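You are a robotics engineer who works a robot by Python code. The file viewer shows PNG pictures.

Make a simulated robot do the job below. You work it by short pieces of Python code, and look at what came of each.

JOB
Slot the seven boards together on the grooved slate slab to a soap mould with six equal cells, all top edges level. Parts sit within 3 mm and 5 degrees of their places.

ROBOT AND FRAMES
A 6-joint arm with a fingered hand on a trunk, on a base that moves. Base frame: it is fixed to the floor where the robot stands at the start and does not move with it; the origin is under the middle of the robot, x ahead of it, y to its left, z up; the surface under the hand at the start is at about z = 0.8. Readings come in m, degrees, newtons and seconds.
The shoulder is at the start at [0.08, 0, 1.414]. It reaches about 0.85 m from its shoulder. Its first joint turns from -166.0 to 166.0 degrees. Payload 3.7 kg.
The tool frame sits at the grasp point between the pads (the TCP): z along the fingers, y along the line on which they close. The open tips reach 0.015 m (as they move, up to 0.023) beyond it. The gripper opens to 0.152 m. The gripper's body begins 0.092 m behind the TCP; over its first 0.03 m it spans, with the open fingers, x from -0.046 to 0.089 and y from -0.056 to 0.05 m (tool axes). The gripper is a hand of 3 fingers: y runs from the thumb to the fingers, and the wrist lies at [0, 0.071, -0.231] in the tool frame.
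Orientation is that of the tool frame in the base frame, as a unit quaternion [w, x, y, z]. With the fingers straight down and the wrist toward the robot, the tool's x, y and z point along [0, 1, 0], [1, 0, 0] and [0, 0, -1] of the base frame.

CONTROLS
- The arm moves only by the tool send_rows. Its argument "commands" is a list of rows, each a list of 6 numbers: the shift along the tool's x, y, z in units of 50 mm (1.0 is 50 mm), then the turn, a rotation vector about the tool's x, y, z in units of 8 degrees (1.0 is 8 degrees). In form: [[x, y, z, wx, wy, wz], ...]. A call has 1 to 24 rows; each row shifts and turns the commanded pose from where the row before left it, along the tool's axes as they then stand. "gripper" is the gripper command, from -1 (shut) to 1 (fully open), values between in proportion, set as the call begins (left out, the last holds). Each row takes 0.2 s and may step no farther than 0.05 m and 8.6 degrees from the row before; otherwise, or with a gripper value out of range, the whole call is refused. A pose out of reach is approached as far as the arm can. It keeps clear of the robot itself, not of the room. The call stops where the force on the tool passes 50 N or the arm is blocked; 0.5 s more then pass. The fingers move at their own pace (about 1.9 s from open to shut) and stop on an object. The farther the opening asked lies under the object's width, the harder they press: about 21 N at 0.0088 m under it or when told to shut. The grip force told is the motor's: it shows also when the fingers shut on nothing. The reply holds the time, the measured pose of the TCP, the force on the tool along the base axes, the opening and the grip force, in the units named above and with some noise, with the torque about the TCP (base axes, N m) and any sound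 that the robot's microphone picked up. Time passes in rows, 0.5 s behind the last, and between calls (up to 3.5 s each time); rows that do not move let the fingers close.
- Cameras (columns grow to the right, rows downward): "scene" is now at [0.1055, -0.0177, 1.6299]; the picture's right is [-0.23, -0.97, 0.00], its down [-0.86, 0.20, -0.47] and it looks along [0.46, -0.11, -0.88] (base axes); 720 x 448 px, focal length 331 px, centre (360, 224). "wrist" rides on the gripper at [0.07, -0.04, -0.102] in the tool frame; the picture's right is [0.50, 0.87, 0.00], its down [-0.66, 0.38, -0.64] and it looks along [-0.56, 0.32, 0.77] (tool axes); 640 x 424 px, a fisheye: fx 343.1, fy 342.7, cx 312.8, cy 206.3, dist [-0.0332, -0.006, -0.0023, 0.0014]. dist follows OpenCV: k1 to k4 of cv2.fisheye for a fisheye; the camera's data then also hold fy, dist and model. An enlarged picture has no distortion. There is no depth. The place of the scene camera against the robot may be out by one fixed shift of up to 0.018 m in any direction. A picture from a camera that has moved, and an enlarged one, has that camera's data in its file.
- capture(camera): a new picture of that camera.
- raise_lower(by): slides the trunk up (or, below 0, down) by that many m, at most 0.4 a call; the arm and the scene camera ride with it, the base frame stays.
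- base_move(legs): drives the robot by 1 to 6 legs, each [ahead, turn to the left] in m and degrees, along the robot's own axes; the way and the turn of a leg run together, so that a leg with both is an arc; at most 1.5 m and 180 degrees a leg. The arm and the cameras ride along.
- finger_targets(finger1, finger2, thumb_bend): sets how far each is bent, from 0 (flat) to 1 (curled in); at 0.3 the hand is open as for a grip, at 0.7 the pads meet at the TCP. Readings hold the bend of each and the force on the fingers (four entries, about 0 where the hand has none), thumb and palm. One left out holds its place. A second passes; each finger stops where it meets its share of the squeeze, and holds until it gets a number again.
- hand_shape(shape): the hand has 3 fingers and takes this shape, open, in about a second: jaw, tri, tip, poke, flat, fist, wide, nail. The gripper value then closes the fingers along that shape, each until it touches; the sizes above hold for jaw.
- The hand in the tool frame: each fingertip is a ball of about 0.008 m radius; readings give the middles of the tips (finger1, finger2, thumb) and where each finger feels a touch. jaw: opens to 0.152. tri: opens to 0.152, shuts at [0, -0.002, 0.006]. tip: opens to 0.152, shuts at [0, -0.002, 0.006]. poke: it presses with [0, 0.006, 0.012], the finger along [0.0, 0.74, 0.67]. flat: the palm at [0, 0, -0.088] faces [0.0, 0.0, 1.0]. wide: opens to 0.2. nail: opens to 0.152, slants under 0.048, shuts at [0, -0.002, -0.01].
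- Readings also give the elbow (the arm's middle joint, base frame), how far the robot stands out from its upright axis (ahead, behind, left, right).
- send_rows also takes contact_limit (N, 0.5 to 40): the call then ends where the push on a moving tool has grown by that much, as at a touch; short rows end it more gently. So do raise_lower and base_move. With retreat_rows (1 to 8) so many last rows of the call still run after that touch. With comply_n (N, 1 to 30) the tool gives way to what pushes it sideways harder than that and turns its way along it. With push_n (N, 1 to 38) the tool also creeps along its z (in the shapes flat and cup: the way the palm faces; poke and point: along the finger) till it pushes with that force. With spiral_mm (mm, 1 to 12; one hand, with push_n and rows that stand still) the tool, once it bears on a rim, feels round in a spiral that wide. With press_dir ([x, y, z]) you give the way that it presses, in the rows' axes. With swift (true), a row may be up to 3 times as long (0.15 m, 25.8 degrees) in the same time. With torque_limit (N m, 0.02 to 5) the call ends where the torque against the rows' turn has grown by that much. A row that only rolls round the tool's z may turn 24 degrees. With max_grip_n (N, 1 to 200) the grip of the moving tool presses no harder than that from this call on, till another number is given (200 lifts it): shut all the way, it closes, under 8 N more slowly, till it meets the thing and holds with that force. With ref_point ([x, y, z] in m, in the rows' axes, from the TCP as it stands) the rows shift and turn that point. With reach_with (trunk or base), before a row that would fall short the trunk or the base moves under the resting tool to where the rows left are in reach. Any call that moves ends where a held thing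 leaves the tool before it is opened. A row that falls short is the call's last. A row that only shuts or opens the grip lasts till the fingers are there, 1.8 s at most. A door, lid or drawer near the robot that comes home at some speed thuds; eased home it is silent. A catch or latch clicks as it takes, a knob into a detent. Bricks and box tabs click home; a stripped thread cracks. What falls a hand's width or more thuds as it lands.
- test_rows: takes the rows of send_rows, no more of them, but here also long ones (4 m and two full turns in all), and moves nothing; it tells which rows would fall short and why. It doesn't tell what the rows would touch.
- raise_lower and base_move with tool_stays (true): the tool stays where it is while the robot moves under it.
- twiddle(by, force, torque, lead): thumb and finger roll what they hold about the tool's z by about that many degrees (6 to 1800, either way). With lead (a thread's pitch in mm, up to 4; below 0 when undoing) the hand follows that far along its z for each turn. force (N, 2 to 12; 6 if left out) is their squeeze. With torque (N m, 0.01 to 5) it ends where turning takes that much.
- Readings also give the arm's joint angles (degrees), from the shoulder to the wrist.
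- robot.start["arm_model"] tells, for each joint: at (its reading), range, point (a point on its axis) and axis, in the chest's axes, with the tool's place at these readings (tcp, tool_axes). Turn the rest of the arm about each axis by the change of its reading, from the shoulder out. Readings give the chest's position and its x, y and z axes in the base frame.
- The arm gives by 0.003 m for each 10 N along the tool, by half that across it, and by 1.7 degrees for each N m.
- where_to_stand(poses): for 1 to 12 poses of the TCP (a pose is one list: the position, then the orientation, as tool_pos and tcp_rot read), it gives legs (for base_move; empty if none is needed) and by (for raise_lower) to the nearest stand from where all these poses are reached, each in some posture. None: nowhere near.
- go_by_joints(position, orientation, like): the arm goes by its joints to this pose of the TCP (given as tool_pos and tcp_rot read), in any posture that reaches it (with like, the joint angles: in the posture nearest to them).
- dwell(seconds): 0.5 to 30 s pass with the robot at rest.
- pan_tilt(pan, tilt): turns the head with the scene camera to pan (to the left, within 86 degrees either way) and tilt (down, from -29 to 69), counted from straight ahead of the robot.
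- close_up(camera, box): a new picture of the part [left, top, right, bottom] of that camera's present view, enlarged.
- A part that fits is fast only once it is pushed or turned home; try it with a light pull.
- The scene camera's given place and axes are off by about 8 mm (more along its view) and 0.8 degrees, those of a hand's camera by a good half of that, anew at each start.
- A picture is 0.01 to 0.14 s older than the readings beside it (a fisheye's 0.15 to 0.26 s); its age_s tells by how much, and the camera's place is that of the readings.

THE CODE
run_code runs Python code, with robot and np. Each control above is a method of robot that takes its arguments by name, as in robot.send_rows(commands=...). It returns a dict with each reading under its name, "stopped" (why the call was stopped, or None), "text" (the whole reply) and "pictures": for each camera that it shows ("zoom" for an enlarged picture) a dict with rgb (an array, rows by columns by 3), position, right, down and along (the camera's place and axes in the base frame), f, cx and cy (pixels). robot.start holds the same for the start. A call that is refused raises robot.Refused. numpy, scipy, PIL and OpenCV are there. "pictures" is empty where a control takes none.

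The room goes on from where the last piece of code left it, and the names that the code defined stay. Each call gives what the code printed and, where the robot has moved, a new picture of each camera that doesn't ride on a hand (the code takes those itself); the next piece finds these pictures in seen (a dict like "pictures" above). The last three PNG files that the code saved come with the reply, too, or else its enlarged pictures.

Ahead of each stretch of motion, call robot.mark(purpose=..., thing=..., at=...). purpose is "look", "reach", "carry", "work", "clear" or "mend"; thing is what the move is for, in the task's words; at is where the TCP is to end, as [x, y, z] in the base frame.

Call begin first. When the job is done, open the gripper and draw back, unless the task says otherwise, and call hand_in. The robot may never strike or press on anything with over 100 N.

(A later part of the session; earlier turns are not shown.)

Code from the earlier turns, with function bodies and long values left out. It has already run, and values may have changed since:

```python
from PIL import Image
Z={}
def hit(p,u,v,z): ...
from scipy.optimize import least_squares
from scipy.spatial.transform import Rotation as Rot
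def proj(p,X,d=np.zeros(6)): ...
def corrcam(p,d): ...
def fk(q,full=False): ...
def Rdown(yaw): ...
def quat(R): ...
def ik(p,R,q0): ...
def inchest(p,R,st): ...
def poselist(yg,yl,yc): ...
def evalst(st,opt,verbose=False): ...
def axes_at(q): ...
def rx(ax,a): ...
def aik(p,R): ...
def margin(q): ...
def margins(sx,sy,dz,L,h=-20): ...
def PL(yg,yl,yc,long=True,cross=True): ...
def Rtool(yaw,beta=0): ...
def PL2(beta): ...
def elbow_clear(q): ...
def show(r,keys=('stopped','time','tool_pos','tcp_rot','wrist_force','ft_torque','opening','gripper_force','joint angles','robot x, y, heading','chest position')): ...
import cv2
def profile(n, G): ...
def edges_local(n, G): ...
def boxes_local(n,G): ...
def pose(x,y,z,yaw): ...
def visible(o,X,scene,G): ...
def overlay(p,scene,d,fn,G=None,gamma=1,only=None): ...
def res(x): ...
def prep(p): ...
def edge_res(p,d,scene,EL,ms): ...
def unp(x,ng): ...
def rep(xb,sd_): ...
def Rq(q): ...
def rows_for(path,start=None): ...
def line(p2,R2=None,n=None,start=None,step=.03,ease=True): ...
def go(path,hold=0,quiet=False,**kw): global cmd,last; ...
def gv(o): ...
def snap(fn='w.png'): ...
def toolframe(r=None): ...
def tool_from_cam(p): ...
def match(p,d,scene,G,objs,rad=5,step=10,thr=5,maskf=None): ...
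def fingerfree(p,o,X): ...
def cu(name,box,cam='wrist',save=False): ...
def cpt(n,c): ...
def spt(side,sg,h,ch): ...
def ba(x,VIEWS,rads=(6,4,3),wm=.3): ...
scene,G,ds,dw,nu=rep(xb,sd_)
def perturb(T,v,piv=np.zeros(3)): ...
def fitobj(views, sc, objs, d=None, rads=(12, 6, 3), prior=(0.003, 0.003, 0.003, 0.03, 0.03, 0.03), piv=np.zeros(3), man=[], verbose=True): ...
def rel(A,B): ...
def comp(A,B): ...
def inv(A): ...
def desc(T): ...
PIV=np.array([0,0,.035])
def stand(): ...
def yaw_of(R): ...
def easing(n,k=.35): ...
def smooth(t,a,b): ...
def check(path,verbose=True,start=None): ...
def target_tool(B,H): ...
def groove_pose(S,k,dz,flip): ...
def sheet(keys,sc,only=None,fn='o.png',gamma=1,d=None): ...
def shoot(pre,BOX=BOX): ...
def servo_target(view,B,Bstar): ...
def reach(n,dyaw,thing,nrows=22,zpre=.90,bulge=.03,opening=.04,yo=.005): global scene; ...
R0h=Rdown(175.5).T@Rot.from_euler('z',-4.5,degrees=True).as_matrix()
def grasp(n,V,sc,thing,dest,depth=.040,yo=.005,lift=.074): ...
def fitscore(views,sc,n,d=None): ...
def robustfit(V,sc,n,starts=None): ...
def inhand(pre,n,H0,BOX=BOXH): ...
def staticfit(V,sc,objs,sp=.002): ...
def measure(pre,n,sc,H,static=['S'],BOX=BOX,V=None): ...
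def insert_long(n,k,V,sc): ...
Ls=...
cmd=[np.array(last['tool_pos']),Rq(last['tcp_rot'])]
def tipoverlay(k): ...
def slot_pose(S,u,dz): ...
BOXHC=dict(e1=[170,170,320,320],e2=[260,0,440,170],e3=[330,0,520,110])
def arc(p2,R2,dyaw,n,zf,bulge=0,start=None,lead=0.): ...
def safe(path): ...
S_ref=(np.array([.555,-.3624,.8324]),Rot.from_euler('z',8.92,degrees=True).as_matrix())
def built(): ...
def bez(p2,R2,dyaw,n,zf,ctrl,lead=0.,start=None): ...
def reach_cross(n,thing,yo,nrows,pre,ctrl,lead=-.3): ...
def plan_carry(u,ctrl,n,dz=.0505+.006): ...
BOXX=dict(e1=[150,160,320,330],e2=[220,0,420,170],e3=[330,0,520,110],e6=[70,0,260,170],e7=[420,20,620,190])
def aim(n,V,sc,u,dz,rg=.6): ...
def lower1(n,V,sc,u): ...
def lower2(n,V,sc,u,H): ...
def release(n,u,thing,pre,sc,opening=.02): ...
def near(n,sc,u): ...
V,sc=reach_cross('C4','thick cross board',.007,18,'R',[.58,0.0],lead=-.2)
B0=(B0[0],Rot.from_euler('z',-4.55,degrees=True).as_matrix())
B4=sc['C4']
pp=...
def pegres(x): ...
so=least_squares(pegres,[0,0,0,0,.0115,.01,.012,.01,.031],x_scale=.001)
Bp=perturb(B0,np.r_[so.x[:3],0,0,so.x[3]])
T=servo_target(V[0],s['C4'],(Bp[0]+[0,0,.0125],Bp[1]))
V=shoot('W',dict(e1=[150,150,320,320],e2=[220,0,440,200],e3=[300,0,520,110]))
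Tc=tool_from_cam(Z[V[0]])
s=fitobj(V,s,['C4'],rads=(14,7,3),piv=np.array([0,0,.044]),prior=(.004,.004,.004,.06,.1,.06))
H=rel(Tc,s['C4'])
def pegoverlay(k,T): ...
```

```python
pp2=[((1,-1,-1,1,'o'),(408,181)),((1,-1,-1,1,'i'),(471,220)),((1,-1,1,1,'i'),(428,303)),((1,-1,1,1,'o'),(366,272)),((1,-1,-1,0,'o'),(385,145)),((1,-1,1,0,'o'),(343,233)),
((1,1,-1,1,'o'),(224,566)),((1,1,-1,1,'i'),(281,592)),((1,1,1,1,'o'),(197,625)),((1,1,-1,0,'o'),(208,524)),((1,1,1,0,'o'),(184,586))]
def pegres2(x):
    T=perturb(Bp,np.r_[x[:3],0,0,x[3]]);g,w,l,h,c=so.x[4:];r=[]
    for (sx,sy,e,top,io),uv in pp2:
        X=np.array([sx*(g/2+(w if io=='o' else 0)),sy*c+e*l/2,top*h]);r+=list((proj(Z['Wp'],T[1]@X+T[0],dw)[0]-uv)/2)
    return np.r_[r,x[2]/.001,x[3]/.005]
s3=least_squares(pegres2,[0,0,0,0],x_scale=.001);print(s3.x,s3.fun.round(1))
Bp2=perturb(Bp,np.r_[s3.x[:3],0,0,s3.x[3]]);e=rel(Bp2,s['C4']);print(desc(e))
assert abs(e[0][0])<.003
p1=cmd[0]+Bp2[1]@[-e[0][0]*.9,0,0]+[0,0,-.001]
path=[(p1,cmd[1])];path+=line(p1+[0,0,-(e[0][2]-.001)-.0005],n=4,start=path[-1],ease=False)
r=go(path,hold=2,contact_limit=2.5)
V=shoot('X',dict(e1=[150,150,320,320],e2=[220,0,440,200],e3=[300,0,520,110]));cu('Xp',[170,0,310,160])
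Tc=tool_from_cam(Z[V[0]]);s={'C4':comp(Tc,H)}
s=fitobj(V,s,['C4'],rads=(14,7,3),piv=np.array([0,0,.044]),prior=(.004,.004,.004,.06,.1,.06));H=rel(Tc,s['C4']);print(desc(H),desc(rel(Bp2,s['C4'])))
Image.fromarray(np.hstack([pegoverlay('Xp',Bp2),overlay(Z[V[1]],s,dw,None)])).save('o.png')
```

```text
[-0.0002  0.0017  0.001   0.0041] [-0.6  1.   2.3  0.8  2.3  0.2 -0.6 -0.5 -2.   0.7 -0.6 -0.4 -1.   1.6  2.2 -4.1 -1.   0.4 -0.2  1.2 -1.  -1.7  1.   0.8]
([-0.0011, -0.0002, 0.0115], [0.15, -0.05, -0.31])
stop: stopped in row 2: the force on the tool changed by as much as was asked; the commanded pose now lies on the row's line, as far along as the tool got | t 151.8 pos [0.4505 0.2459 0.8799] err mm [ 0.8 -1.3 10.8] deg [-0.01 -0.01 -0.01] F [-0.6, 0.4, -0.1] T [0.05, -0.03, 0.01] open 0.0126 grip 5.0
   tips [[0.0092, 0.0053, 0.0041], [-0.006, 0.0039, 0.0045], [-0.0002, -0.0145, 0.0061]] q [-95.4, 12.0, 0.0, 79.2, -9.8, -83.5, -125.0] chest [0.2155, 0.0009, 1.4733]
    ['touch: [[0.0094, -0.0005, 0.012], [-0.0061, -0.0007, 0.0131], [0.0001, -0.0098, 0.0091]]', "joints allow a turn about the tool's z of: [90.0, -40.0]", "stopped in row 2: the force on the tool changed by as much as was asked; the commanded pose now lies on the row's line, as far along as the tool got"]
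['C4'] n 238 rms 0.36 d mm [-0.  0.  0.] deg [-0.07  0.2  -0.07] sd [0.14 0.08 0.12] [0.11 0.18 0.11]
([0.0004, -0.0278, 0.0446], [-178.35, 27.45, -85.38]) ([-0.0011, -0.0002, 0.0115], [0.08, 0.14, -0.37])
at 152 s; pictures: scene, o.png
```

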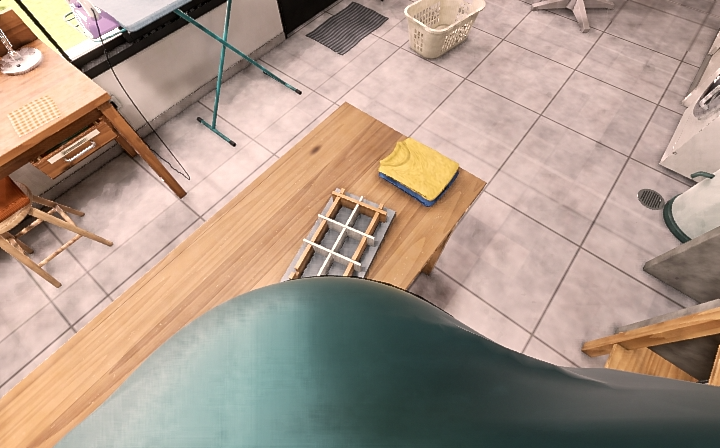

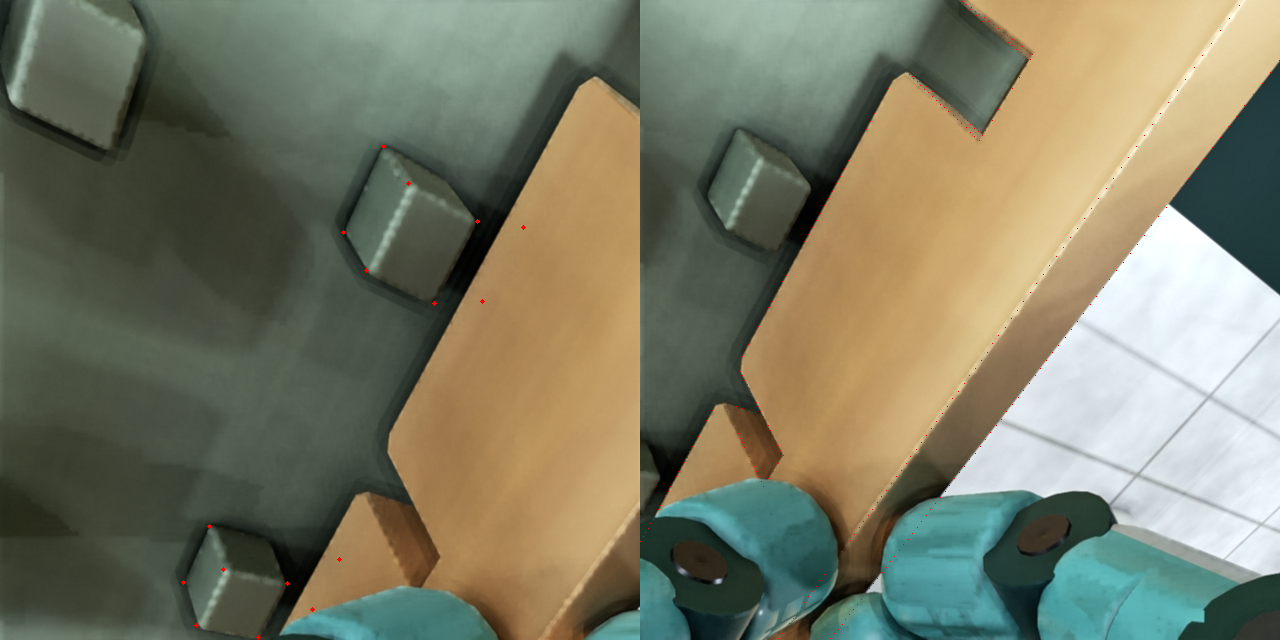

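```python
p1=cmd[0]+Bp2[1]@[.0016,0,0]
path=[(p1,cmd[1]),(p1,cmd[1])];path+=line(p1+[0,0,-.012],n=4,start=path[-1],ease=False)
r=go(path,hold=2,contact_limit=2.5)
V=shoot('Y',dict(e1=[150,150,320,320],e2=[220,0,440,200],e3=[300,0,520,110]));cu('Yp',[170,0,310,160])
Tc=tool_from_cam(Z[V[0]]);s={'C4':comp(Tc,H)}
s=fitobj(V,s,['C4'],rads=(14,7,3),piv=np.array([0,0,.044]),prior=(.004,.004,.004,.06,.1,.06));H=rel(Tc,s['C4']);print(desc(H),desc(rel(Bp2,s['C4'])))
Image.fromarray(np.hstack([pegoverlay('Yp',Bp2),overlay(Z[V[1]],s,dw,None)])).save('o.png')
```

```text
stop: stopped in row 8: the force on the tool changed by as much as was asked; the commanded pose now lies on the row's line, as far along as the tool got | t 153.8 pos [0.4524 0.2455 0.8688] err mm [ 0.3 -0.3  0.9] deg [-0.27  0.43 -0.1 ] F [0.0, 0.4, 0.9] T [0.01, -0.03, -0.02] open 0.0125 grip 5.0
   tips [[0.0107, 0.0057, 0.005], [-0.006, 0.0039, 0.0045], [-0.0002, -0.0145, 0.0061]] q [-95.0, 13.0, 0.0, 75.0, -9.6, -80.9, -124.8] chest [0.2154, 0.0007, 1.4733]
    ['mean force: [-0.1, -1.11, 0.69]', 'touch: [[0.0088, -0.0003, 0.012], [-0.006, -0.0007, 0.0133], [-0.0001, -0.0101, 0.0089]]', "joints allow a turn about the tool's z of: [80.0, -40.0]", "stopped in row 8: the force on the tool changed by as much as was asked; the commanded pose now lies on the row's line, as far along as the tool got"]
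['C4'] n 226 rms 0.36 d mm [-0.3 -0.1 -0.2] deg [ 0.45 -1.09 -0.24] sd [0.14 0.1  0.14] [0.13 0.27 0.14]
([0.0002, -0.0284, 0.0446], [-177.75, 28.53, -85.06]) ([0.001, -0.0005, 0.0008], [0.31, -0.51, -0.66])
at 154 s; pictures: scene, o.png
```

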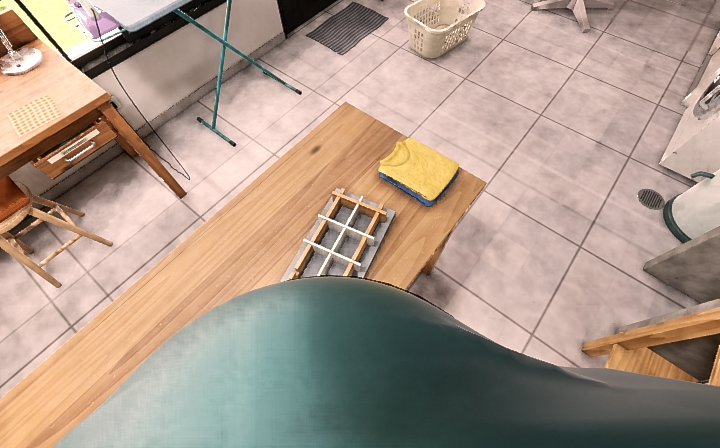

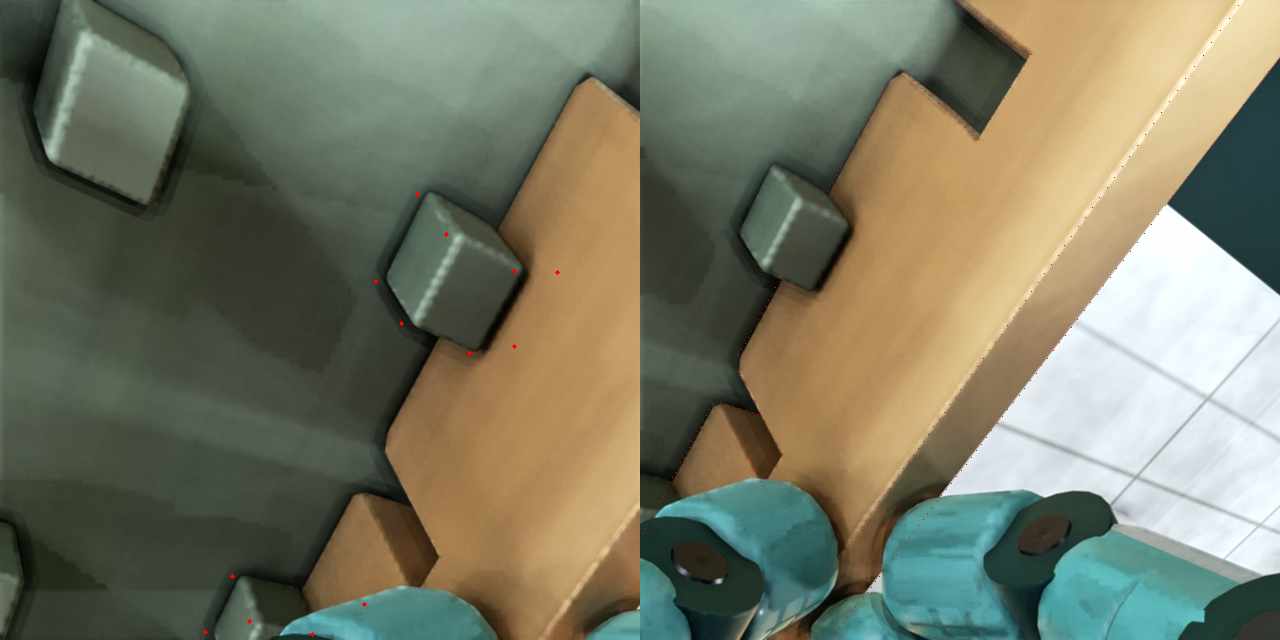

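```python
Rg=Rdown(175.45);pg=B0[0]+Rg[:,1]*.0072+[0,0,.0445]+[0.0005,0,0]
path=[tuple(cmd)]+line(pg,Rg,n=5);safe(path)
robot.mark(purpose='mend',thing='thick cross board',at=[float(v) for v in pg])
r=go(path,hold=2,gripper=gv(.04),max_grip_n=12)
V=shoot('Z',BOXHC);snap()
s=robustfit(V,{'C4':B0},'C4');h=rel(tool_from_cam(Z[V[0]]),s['C4']);print(desc(s['C4']),desc(h))
sheet(V[:2],s)
```

```text
min [33.9466  0.1155] max step 2.5849767337416294 7.20153634046301
stop: None | t 156.5 pos [0.4442 0.2463 0.8618] err mm [-0.9 -0.4 -0.1] deg [-0.01 -0.16  0.09] F [-0.4, 0.5, -0.2] T [0.01, 0.0, 0.01] open 0.0402 grip 0.1
   tips [[0.0241, 0.0138, 0.006], [-0.0236, 0.0135, 0.0057], [0.0006, -0.0288, 0.0061]] q [-114.0, 4.4, 0.0, 83.7, -39.5, -80.0, -99.1] chest [0.2155, 0.0009, 1.4733]
    ['mean force: [-0.06, -0.4, -0.1]', "joints allow a turn about the tool's z of: [70.0, -60.0]"]
score 198.4
['C4'] n 248 rms 0.27 d mm [0. 0. 0.] deg [-0.01  0.    0.  ] sd [0.05 0.06 0.17] [0.14 0.09 0.04]
([0.4524, 0.2455, 0.8176], [0.13, 0.14, -5.17]) ([-0.0004, -0.0069, 0.0448], [-179.67, -0.23, -89.3])
at 157 s; pictures: scene, w.png, o.png
```

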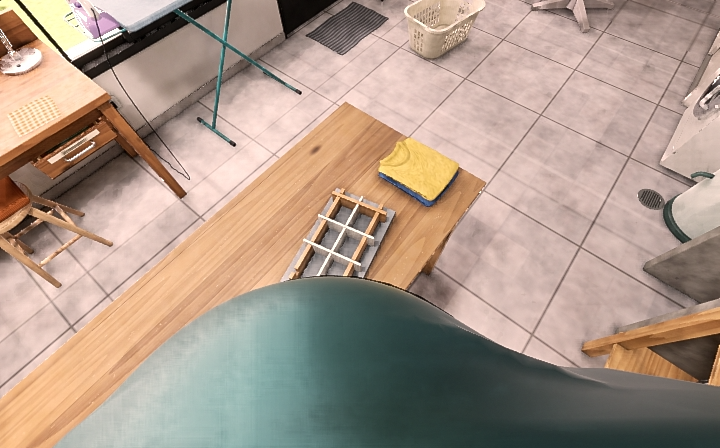

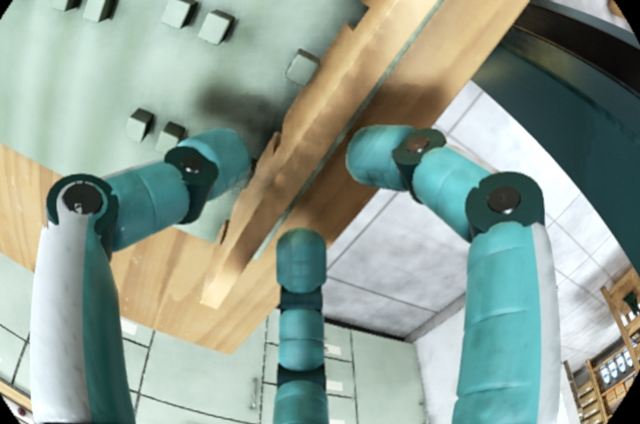

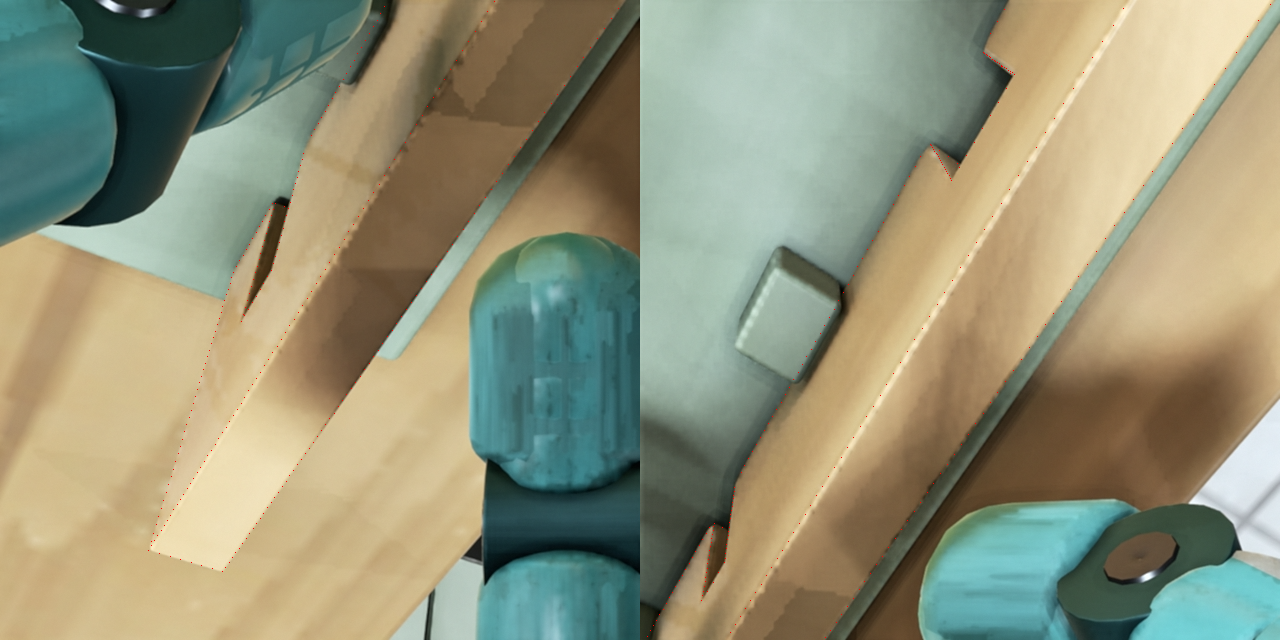

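```python
p1=cmd[0]+[0,0,-.001];R1=cmd[1]@Rot.from_euler('z',.5,degrees=True).as_matrix()
r=go([(p1,R1)],hold=3,gripper=-1,max_grip_n=12);print(r['finger forces'])
```

```text
stop: None | t 157.8 pos [0.4452 0.2468 0.8604] err mm [ 0.1  0.1 -0.5] deg [-0.16  0.01  0.11] F [0.4, -0.4, 0.2] T [0.04, -0.02, -0.01] open 0.0146 grip 0.0
   tips [[0.0143, 0.008, 0.0067], [-0.014, 0.0074, 0.0062], [-0.0003, -0.016, 0.0054]] q [-113.9, 4.6, 0.0, 83.3, -39.5, -80.1, -98.6] chest [0.2154, 0.0007, 1.4733]
    ['mean force: [-0.13, -0.17, 0.21]', 'touch: [[0.0143, 0.0019, 0.006], [-0.014, 0.0013, 0.0059], [0.0004, -0.0104, 0.0071]]', "joints allow a turn about the tool's z of: [70.0, -60.0]"]
[0.9, 0.7, 0.0, 0.1, 1.6, 0.0]
at 158 s; pictures: scene
```

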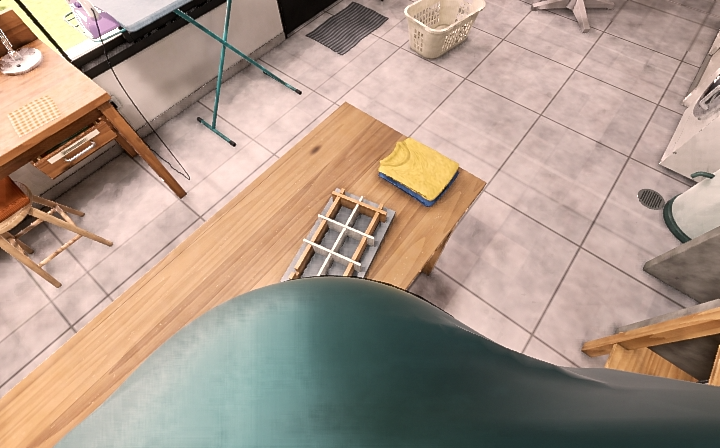

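```python
r=go([],hold=3);print(r['finger forces'])
H=inhand('a','C4',(np.array([0,-.006,.0438]),R0h),BOXHC)
```

```text
stop: None | t 158.9 pos [0.4452 0.2466 0.86  ] err mm [ 0.1 -0.1 -0.9] deg [-0.16  0.01  0.11] F [-0.3, 0.1, -0.1] T [0.0, -0.04, -0.03] open 0.0102 grip 12.0
   tips [[0.0056, 0.0033, 0.0046], [-0.0052, 0.003, 0.0049], [-0.0004, -0.0178, 0.0059]] q [-113.9, 4.6, 0.0, 83.2, -39.5, -80.1, -98.6] chest [0.2155, 0.0008, 1.4733]
    ['mean force: [0.1, 0.18, 0.17]', 'touch: [-, [-0.0028, 0.0001, 0.0054], [0.0, -0.0131, 0.006]]', "joints allow a turn about the tool's z of: [70.0, -60.0]"]
[0.0, 11.6, 0.0, 0.0, 11.5, 0.1]
score 153.6
['C4'] n 187 rms 0.26 d mm [0. 0. 0.] deg [-0.01  0.01  0.  ] sd [0.05 0.07 0.2 ] [0.17 0.09 0.04]
in hand ([-0.0002, -0.006, 0.0432], [-179.59, -2.79, -89.61])
at 159 s; pictures: scene, o.png
```

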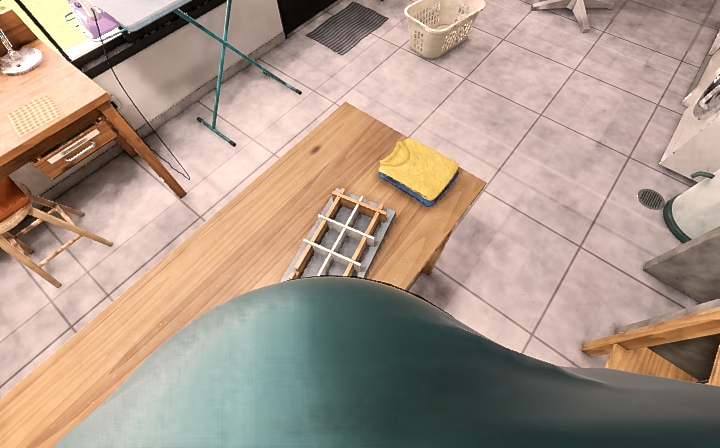

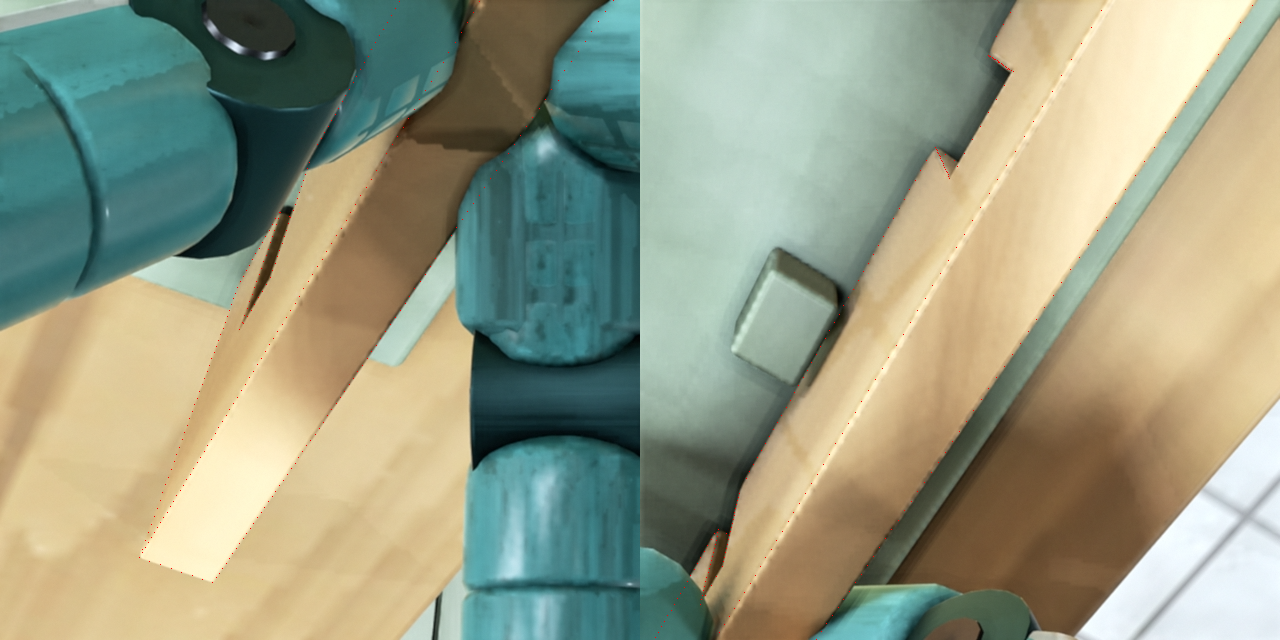

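```python
robot.mark(purpose='carry',thing='thick cross board',at=[float(v) for v in slot_pose(S_ref,.128,.065)[0]])
r=go(line(cmd[0]+[0,0,.072],n=6),hold=1)
H=inhand('b','C4',H,BOXHC)
assert r['gripper_force']>10 and np.linalg.norm(H[0]-[0,-.0065,.0435])<.003 and np.degrees(Rot.from_matrix(H[1]@R0h.T).magnitude())<4.5
path=plan_carry(.130,[.58,.02],18)
r=go(path,hold=2)
sc=built();ST=list(sc)
V,sc,H=measure('U','C4',sc,H,static=ST,BOX=BOXX)
sheet([V[0],V[1],V[2],V[3]],sc)
```

```text
stop: None | t 160.7 pos [0.4447 0.2457 0.9323] err mm [-0.4 -1.  -0.6] deg [-0.16  0.01  0.11] F [0.0, -0.6, -0.9] T [0.0, -0.04, -0.02] open 0.01 grip 12.0
   tips [[0.0064, 0.0026, 0.0051], [-0.0052, 0.003, 0.0049], [-0.0004, -0.0178, 0.0059]] q [-113.9, 4.0, 0.0, 99.4, -38.9, -92.2, -108.5] chest [0.2154, 0.0007, 1.4733]
    ['touch: [-, -, [-0.0004, -0.0124, 0.0065]]', "joints allow a turn about the tool's z of: [40.0, -60.0]"]
score 142.2
['C4'] n 179 rms 0.27 d mm [0. 0. 0.] deg [-0.01  0.    0.  ] sd [0.05 0.08 0.23] [0.2  0.09 0.04]
in hand ([-0.0006, -0.0055, 0.0431], [-179.1, -3.43, -89.72])
([0.5337, -0.2264, 0.9316], [-176.57, -0.92, -170.8]) 99.25601931446032
min [16.5725  0.1187] max step 32.21706372575735 6.274046749840541
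stop: None | t 164.7 pos [ 0.5327 -0.2253  0.9319] err mm [-1.   1.1  0.3] deg [ 0.04  0.16 -0.05] F [0.8, -0.3, -0.9] T [0.0, -0.01, -0.01] open 0.0101 grip 12.0
   tips [[0.0064, 0.0026, 0.0051], [-0.0052, 0.003, 0.0049], [-0.0004, -0.0178, 0.0059]] q [-22.2, -5.8, 0.0, 109.3, -37.9, -81.8, -121.0] chest [0.2154, 0.0007, 1.4733]
    ['mean force: [-0.09, -0.63, -0.38]', 'touch: [-, -, [0.0004, -0.0133, 0.006]]', "joints allow a turn about the tool's z of: [50.0, -40.0]"]
score 161.5
['C4'] n 199 rms 0.28 d mm [0. 0. 0.] deg [-0.  0.  0.] sd [0.05 0.08 0.24] [0.2  0.09 0.04]
score 205.8
['S', 'L1', 'L2', 'L3', 'C1', 'C2', 'C3'] n 332 rms 0.40 d mm [ 0.  0. -0.] deg [ 0.01 -0.04 -0.01] sd [0.07 0.07 0.15] [0.1  0.09 0.03]
slab ([0.5538, -0.3629, 0.8327], [0.07, -0.08, 8.5]) 
board in slab ([-0.0007, 0.1295, 0.0574], [-0.15, 0.17, -89.57]) 
in hand ([-0.0009, -0.0054, 0.0427], [-179.18, -3.55, -89.73])
at 165 s; pictures: scene, o.png
```

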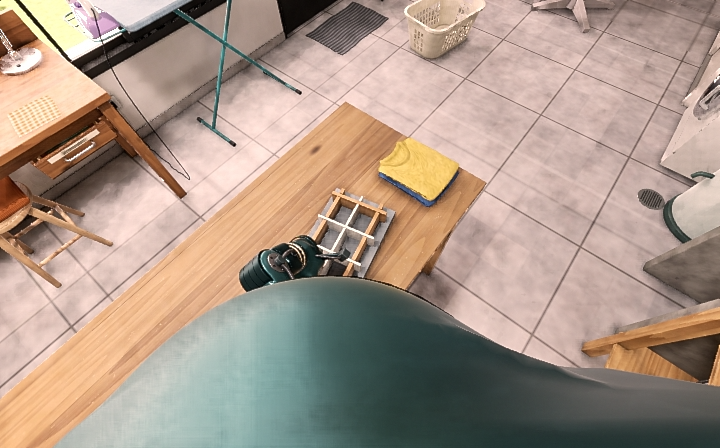

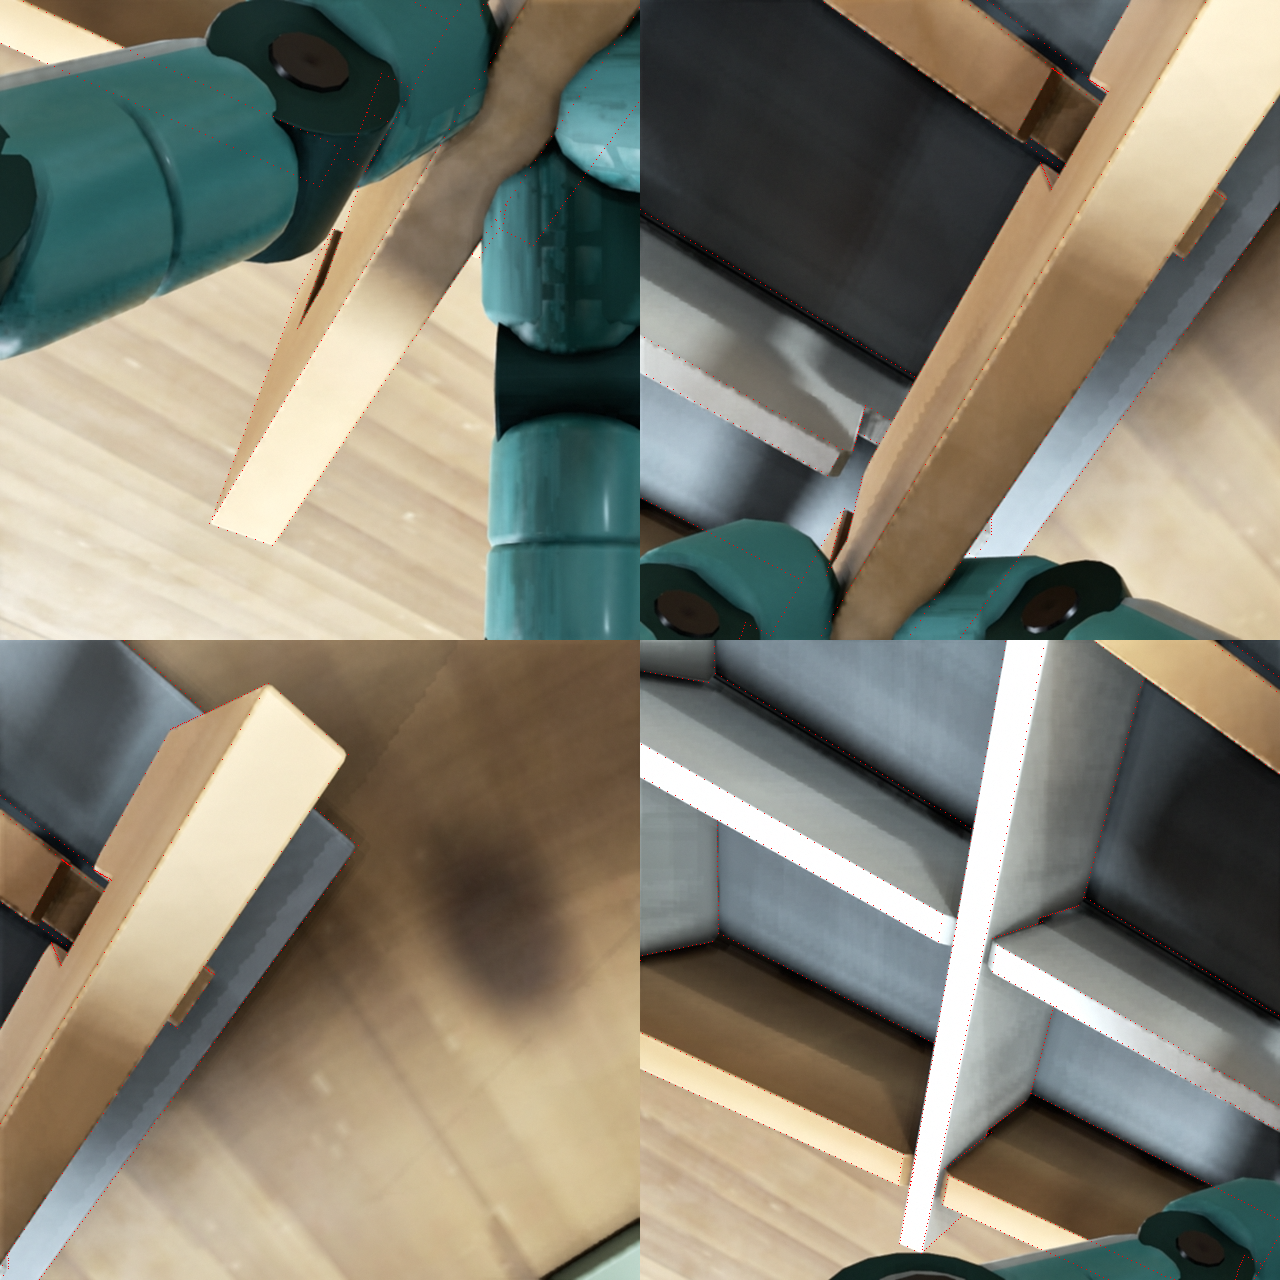

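```python
r=lower1('C4',V,sc,.128);assert r['stopped'] is None
V,sc,H=measure('c','C4',sc,H,static=ST,BOX=BOXX)
assert near('C4',sc,.128)
T=aim('C4',V,sc,.128,.0268,rg=.5);zend=.0505+.0125-H[0][2]
path=line(*T,n=2,ease=False);path+=line(T[0]+[0,0,zend-.0268],n=4,start=path[-1],ease=False)
r=go(path,hold=2,contact_limit=3)
V,sc,H=measure('d','C4',sc,H,static=ST,BOX=BOXX)
sheet([V[0],V[1]],sc)
```

```text
stop: None | t 166.6 pos [ 0.5345 -0.2277  0.9022] err mm [-0.1  0.4 -0.9] deg [0.13 0.26 0.21] F [-0.6, -0.1, -1.5] T [-0.05, -0.05, 0.03] open 0.0101 grip 11.7
   tips [[0.0064, 0.0026, 0.0051], [-0.0052, 0.003, 0.0049], [-0.0004, -0.0178, 0.0059]] q [-21.9, -5.6, 0.0, 102.8, -38.6, -76.8, -117.3] chest [0.2154, 0.0006, 1.4733]
    ['mean force: [0.31, -0.2, -0.62]', 'touch: [-, -, [0.0003, -0.012, 0.0056]]', "joints allow a turn about the tool's z of: [60.0, -40.0]"]
score 146.4
['C4'] n 189 rms 0.31 d mm [0. 0. 0.] deg [-0.  0. -0.] sd [0.05 0.08 0.28] [0.23 0.1  0.05]
score 170.9
['S', 'L1', 'L2', 'L3', 'C1', 'C2', 'C3'] n 280 rms 0.39 d mm [-0.  0.  0.] deg [-0.01  0.01  0.01] sd [0.09 0.07 0.14] [0.09 0.09 0.04]
slab ([0.5551, -0.3617, 0.832], [-0.01, -0.24, 8.96]) 
board in slab ([0.0015, 0.1276, 0.0286], [-0.34, 0.28, -90.09]) 
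in hand ([-0.0008, -0.0054, 0.0427], [-179.2, -3.61, -89.72])
stop: None | t 168.4 pos [ 0.5344 -0.2267  0.8941] err mm [ 1.4  1.5 -0.6] deg [-0.2   0.19  0.06] F [0.2, -1.1, -0.2] T [-0.02, 0.03, -0.02] open 0.0101 grip 11.8
   tips [[0.0064, 0.0026, 0.0051], [-0.0052, 0.003, 0.0049], [-0.0004, -0.0178, 0.0059]] q [-22.2, -6.0, 0.0, 101.4, -39.3, -75.2, -115.6] chest [0.2154, 0.0006, 1.4733]
    ['mean force: [-0.09, -0.32, -0.53]', 'touch: [-, -, [-0.0006, -0.0132, 0.0065]]', "joints allow a turn about the tool's z of: [60.0, -40.0]"]
score 125.0
['C4'] n 173 rms 0.35 d mm [-0.  0.  0.] deg [-0.01  0.    0.  ] sd [0.05 0.07 0.23] [0.19 0.11 0.05]
score 170.7
['S', 'L1', 'L2', 'L3', 'C1', 'C2', 'C3'] n 298 rms 0.41 d mm [-0. -0.  0.] deg [-0.01  0.03 -0.  ] sd [0.09 0.06 0.14] [0.08 0.07 0.03]
slab ([0.554, -0.3614, 0.8322], [-0.04, 0.03, 8.92]) 
board in slab ([0.0001, 0.1277, 0.0209], [-0.56, -0.24, -90.02]) 
in hand ([-0.0004, -0.0054, 0.0427], [-179.79, -3.57, -89.8])
at 168 s; pictures: scene, o.png
```

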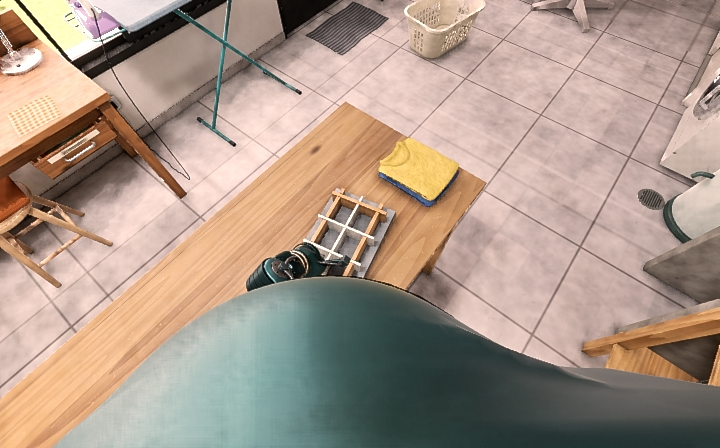

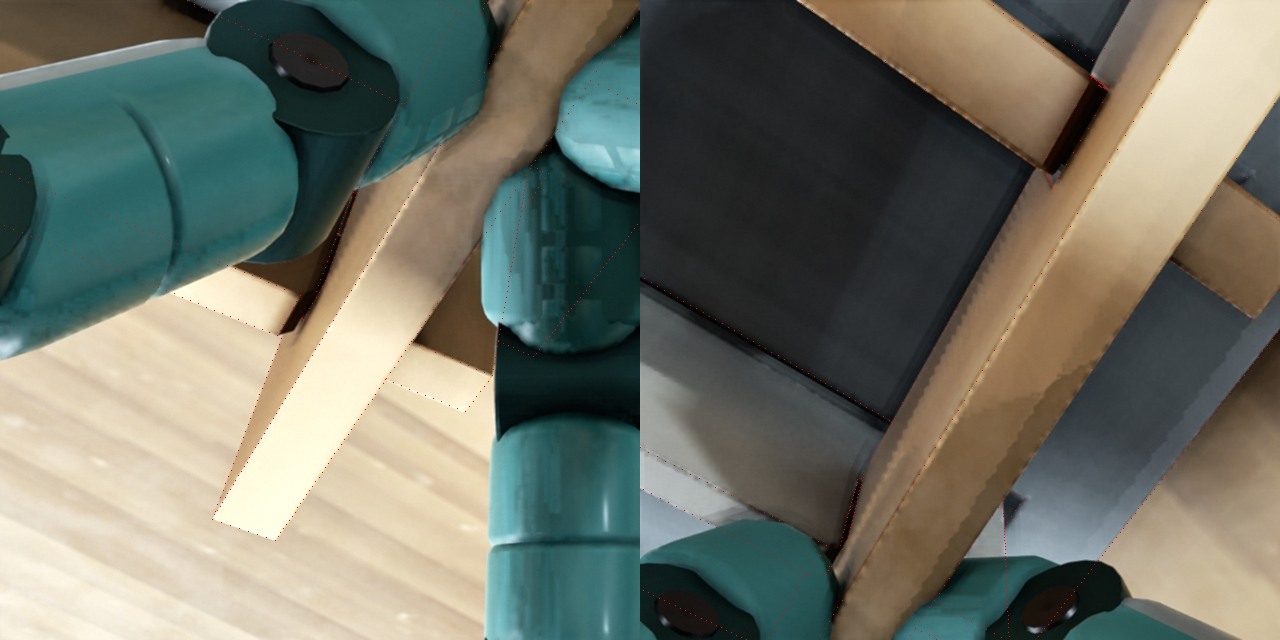

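```python
V,sc=release('C4',.128,'thick cross board','f',sc,opening=.026)
```

```text
stop: None | t 170.4 pos [ 0.5317 -0.2272  0.9202] err mm [-1.3  1.   0.2] deg [-0.19  0.07  0.06] F [0.3, -0.2, 0.2] T [0.01, 0.02, -0.01] open 0.0252 grip 0.1
   tips [[0.0179, 0.0101, 0.0061], [-0.0181, 0.0109, 0.0059], [0.0008, -0.02, 0.0066]] q [-22.1, -6.1, 0.0, 106.8, -38.5, -79.3, -119.2] chest [0.2153, 0.0006, 1.4733]
    ['mean force: [-0.05, -0.02, 0.07]', "joints allow a turn about the tool's z of: [60.0, -40.0]"]
score 274.5
['S', 'L1', 'L2', 'L3', 'C1', 'C2', 'C3', 'C4'] n 464 rms 0.43 d mm [ 0. -0. -0.] deg [ 0.   -0.02 -0.01] sd [0.07 0.05 0.13] [0.07 0.07 0.03]
L1 ([0.0006, -0.0003, -0.0057], [-0.15, 0.16, -179.95]) 64
L2 ([0.062, -0.0006, -0.0051], [-0.02, 0.2, 179.98]) 42
L3 ([-0.0623, -0.0006, -0.0046], [0.13, -0.57, -179.79]) 99
C1 ([-0.0, -0.1284, 0.0005], [0.0, 0.0, -90.0]) 0
C2 ([-0.0001, -0.0424, 0.0002], [-0.03, 0.01, -90.01]) 9
C3 ([-0.0002, 0.0416, 0.0013], [0.06, -0.59, -90.06]) 41
C4 ([0.0001, 0.1267, 0.0006], [-0.14, -1.18, -89.96]) 83
at 170 s; pictures: scene, w.png, o.png
```

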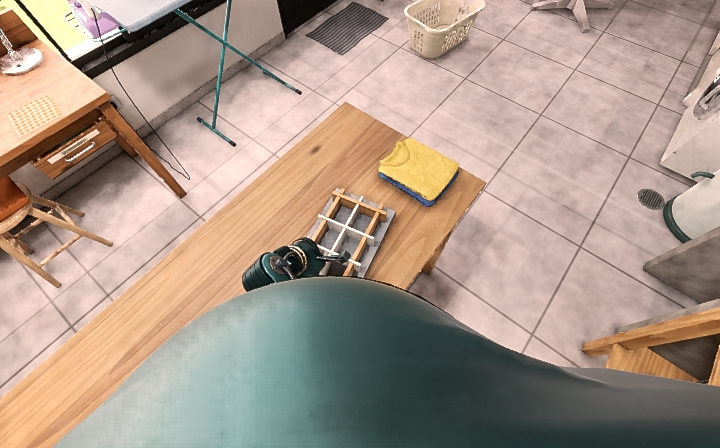

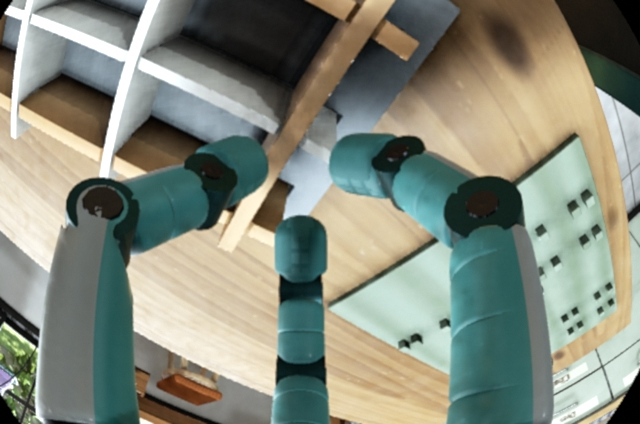

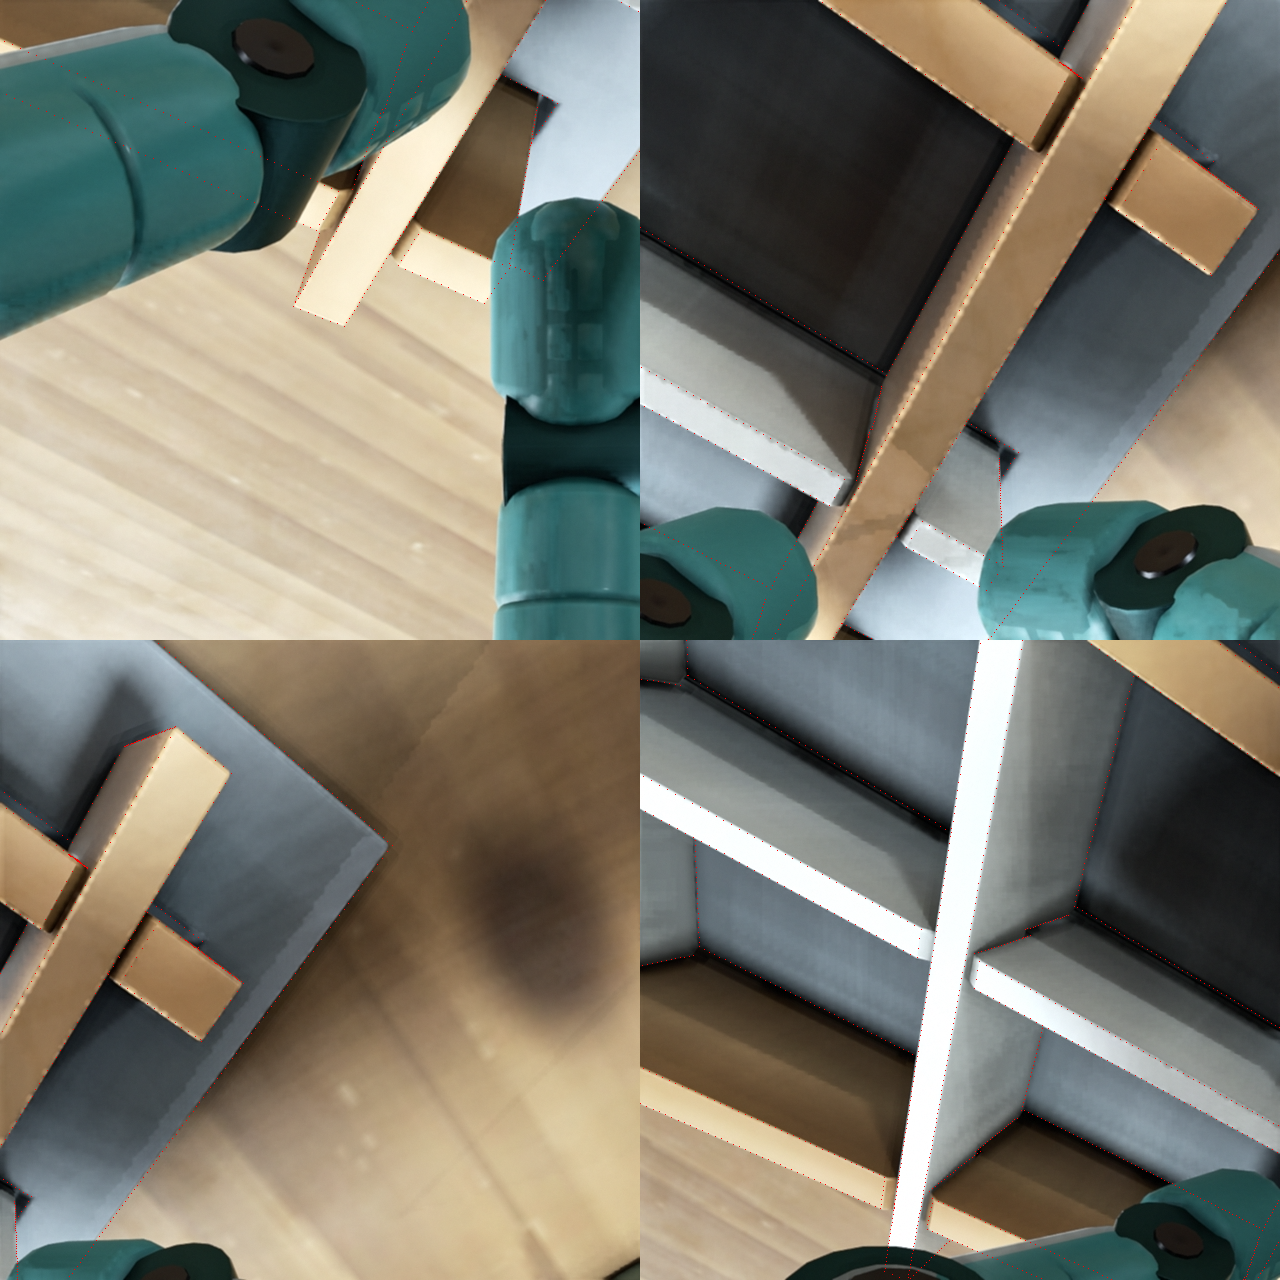

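```python
pe=np.array([0.53,-0.24,1.02]);path=line(pe,Rdown(99),n=6);safe(path)
robot.mark(purpose='clear',thing='soap mould',at=pe.tolist())
r=go(path,hold=3,gripper=1,max_grip_n=200)
V=shoot('g',dict(e1=[90,0,290,170],e2=[220,0,420,170],e3=[60,0,450,220],e4=[20,0,180,100]));snap()
sc=built();sc=staticfit(V,sc,list(sc));s2=dict(sc)
for k in Ls:
    s2=fitobj(V,s2,[k],rads=(6,3),piv=PIV,prior=(.002,.002,.002,.01,.02,.01),verbose=False);B=rel(sc['S'],s2[k]);Hh=G['H'+k[0]];Lh=G['L'+k[0]]/2
    print(k,desc(B),'top ends mm',[round(float((B[0]+B[1]@[0,e*Lh,Hh])[2])*1000,1) for e in(-1,1)],round(fitscore(V,s2,k)))
sheet(V,s2)
cu('fin',[270,165,430,285],'scene',save=True)
```

```text
min [17.5346  0.1416] max step 20.986470360217957 0.7768448062685708
stop: None | t 172.6 pos [ 0.53   -0.2397  1.0208] err mm [0.  0.3 0.8] deg [-0.21 -0.25  0.18] F [0.4, 0.0, -0.8] T [0.04, -0.03, 0.02] open 0.151 grip 0.1
   tips [[0.0724, 0.042, 0.0052], [-0.073, 0.0419, 0.0057], [-0.0004, -0.0854, 0.0059]] q [-16.5, -0.5, 0.0, 124.9, -32.3, -97.4, -136.5] chest [0.2153, 0.0006, 1.4733]
    ['mean force: [0.18, 0.11, 0.09]', "joints allow a turn about the tool's z of: [30.0, -30.0]"]
score 666.2
['S', 'L1', 'L2', 'L3', 'C1', 'C2', 'C3', 'C4'] n 876 rms 0.32 d mm [-0.  0.  0.] deg [0.01 0.   0.  ] sd [0.08 0.05 0.11] [0.05 0.08 0.03]
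L1 ([0.0006, -0.0004, -0.005], [0.05, 0.54, 179.96]) top ends mm [50.6, 50.8] 121
L2 ([0.0625, -0.0004, -0.0054], [0.01, 0.48, 179.96]) top ends mm [50.3, 50.3] 148
L3 ([-0.0624, -0.0004, -0.0053], [-0.07, -0.31, -179.96]) top ends mm [50.5, 50.2] 74
C1 ([-0.0003, -0.1282, 0.0009], [-0.01, -0.35, -89.9]) top ends mm [50.7, 50.6] 26
C2 ([-0.0, -0.0428, 0.0011], [0.03, -0.65, -90.06]) top ends mm [50.8, 50.8] 55
C3 ([-0.0002, 0.0415, 0.0009], [0.03, -0.27, -90.12]) top ends mm [50.6, 50.7] 84
C4 ([-0.0001, 0.1268, 0.0008], [-0.03, -1.05, -89.96]) top ends mm [50.5, 50.4] 133
at 173 s; pictures: scene, w.png, o.png, fin.png
```

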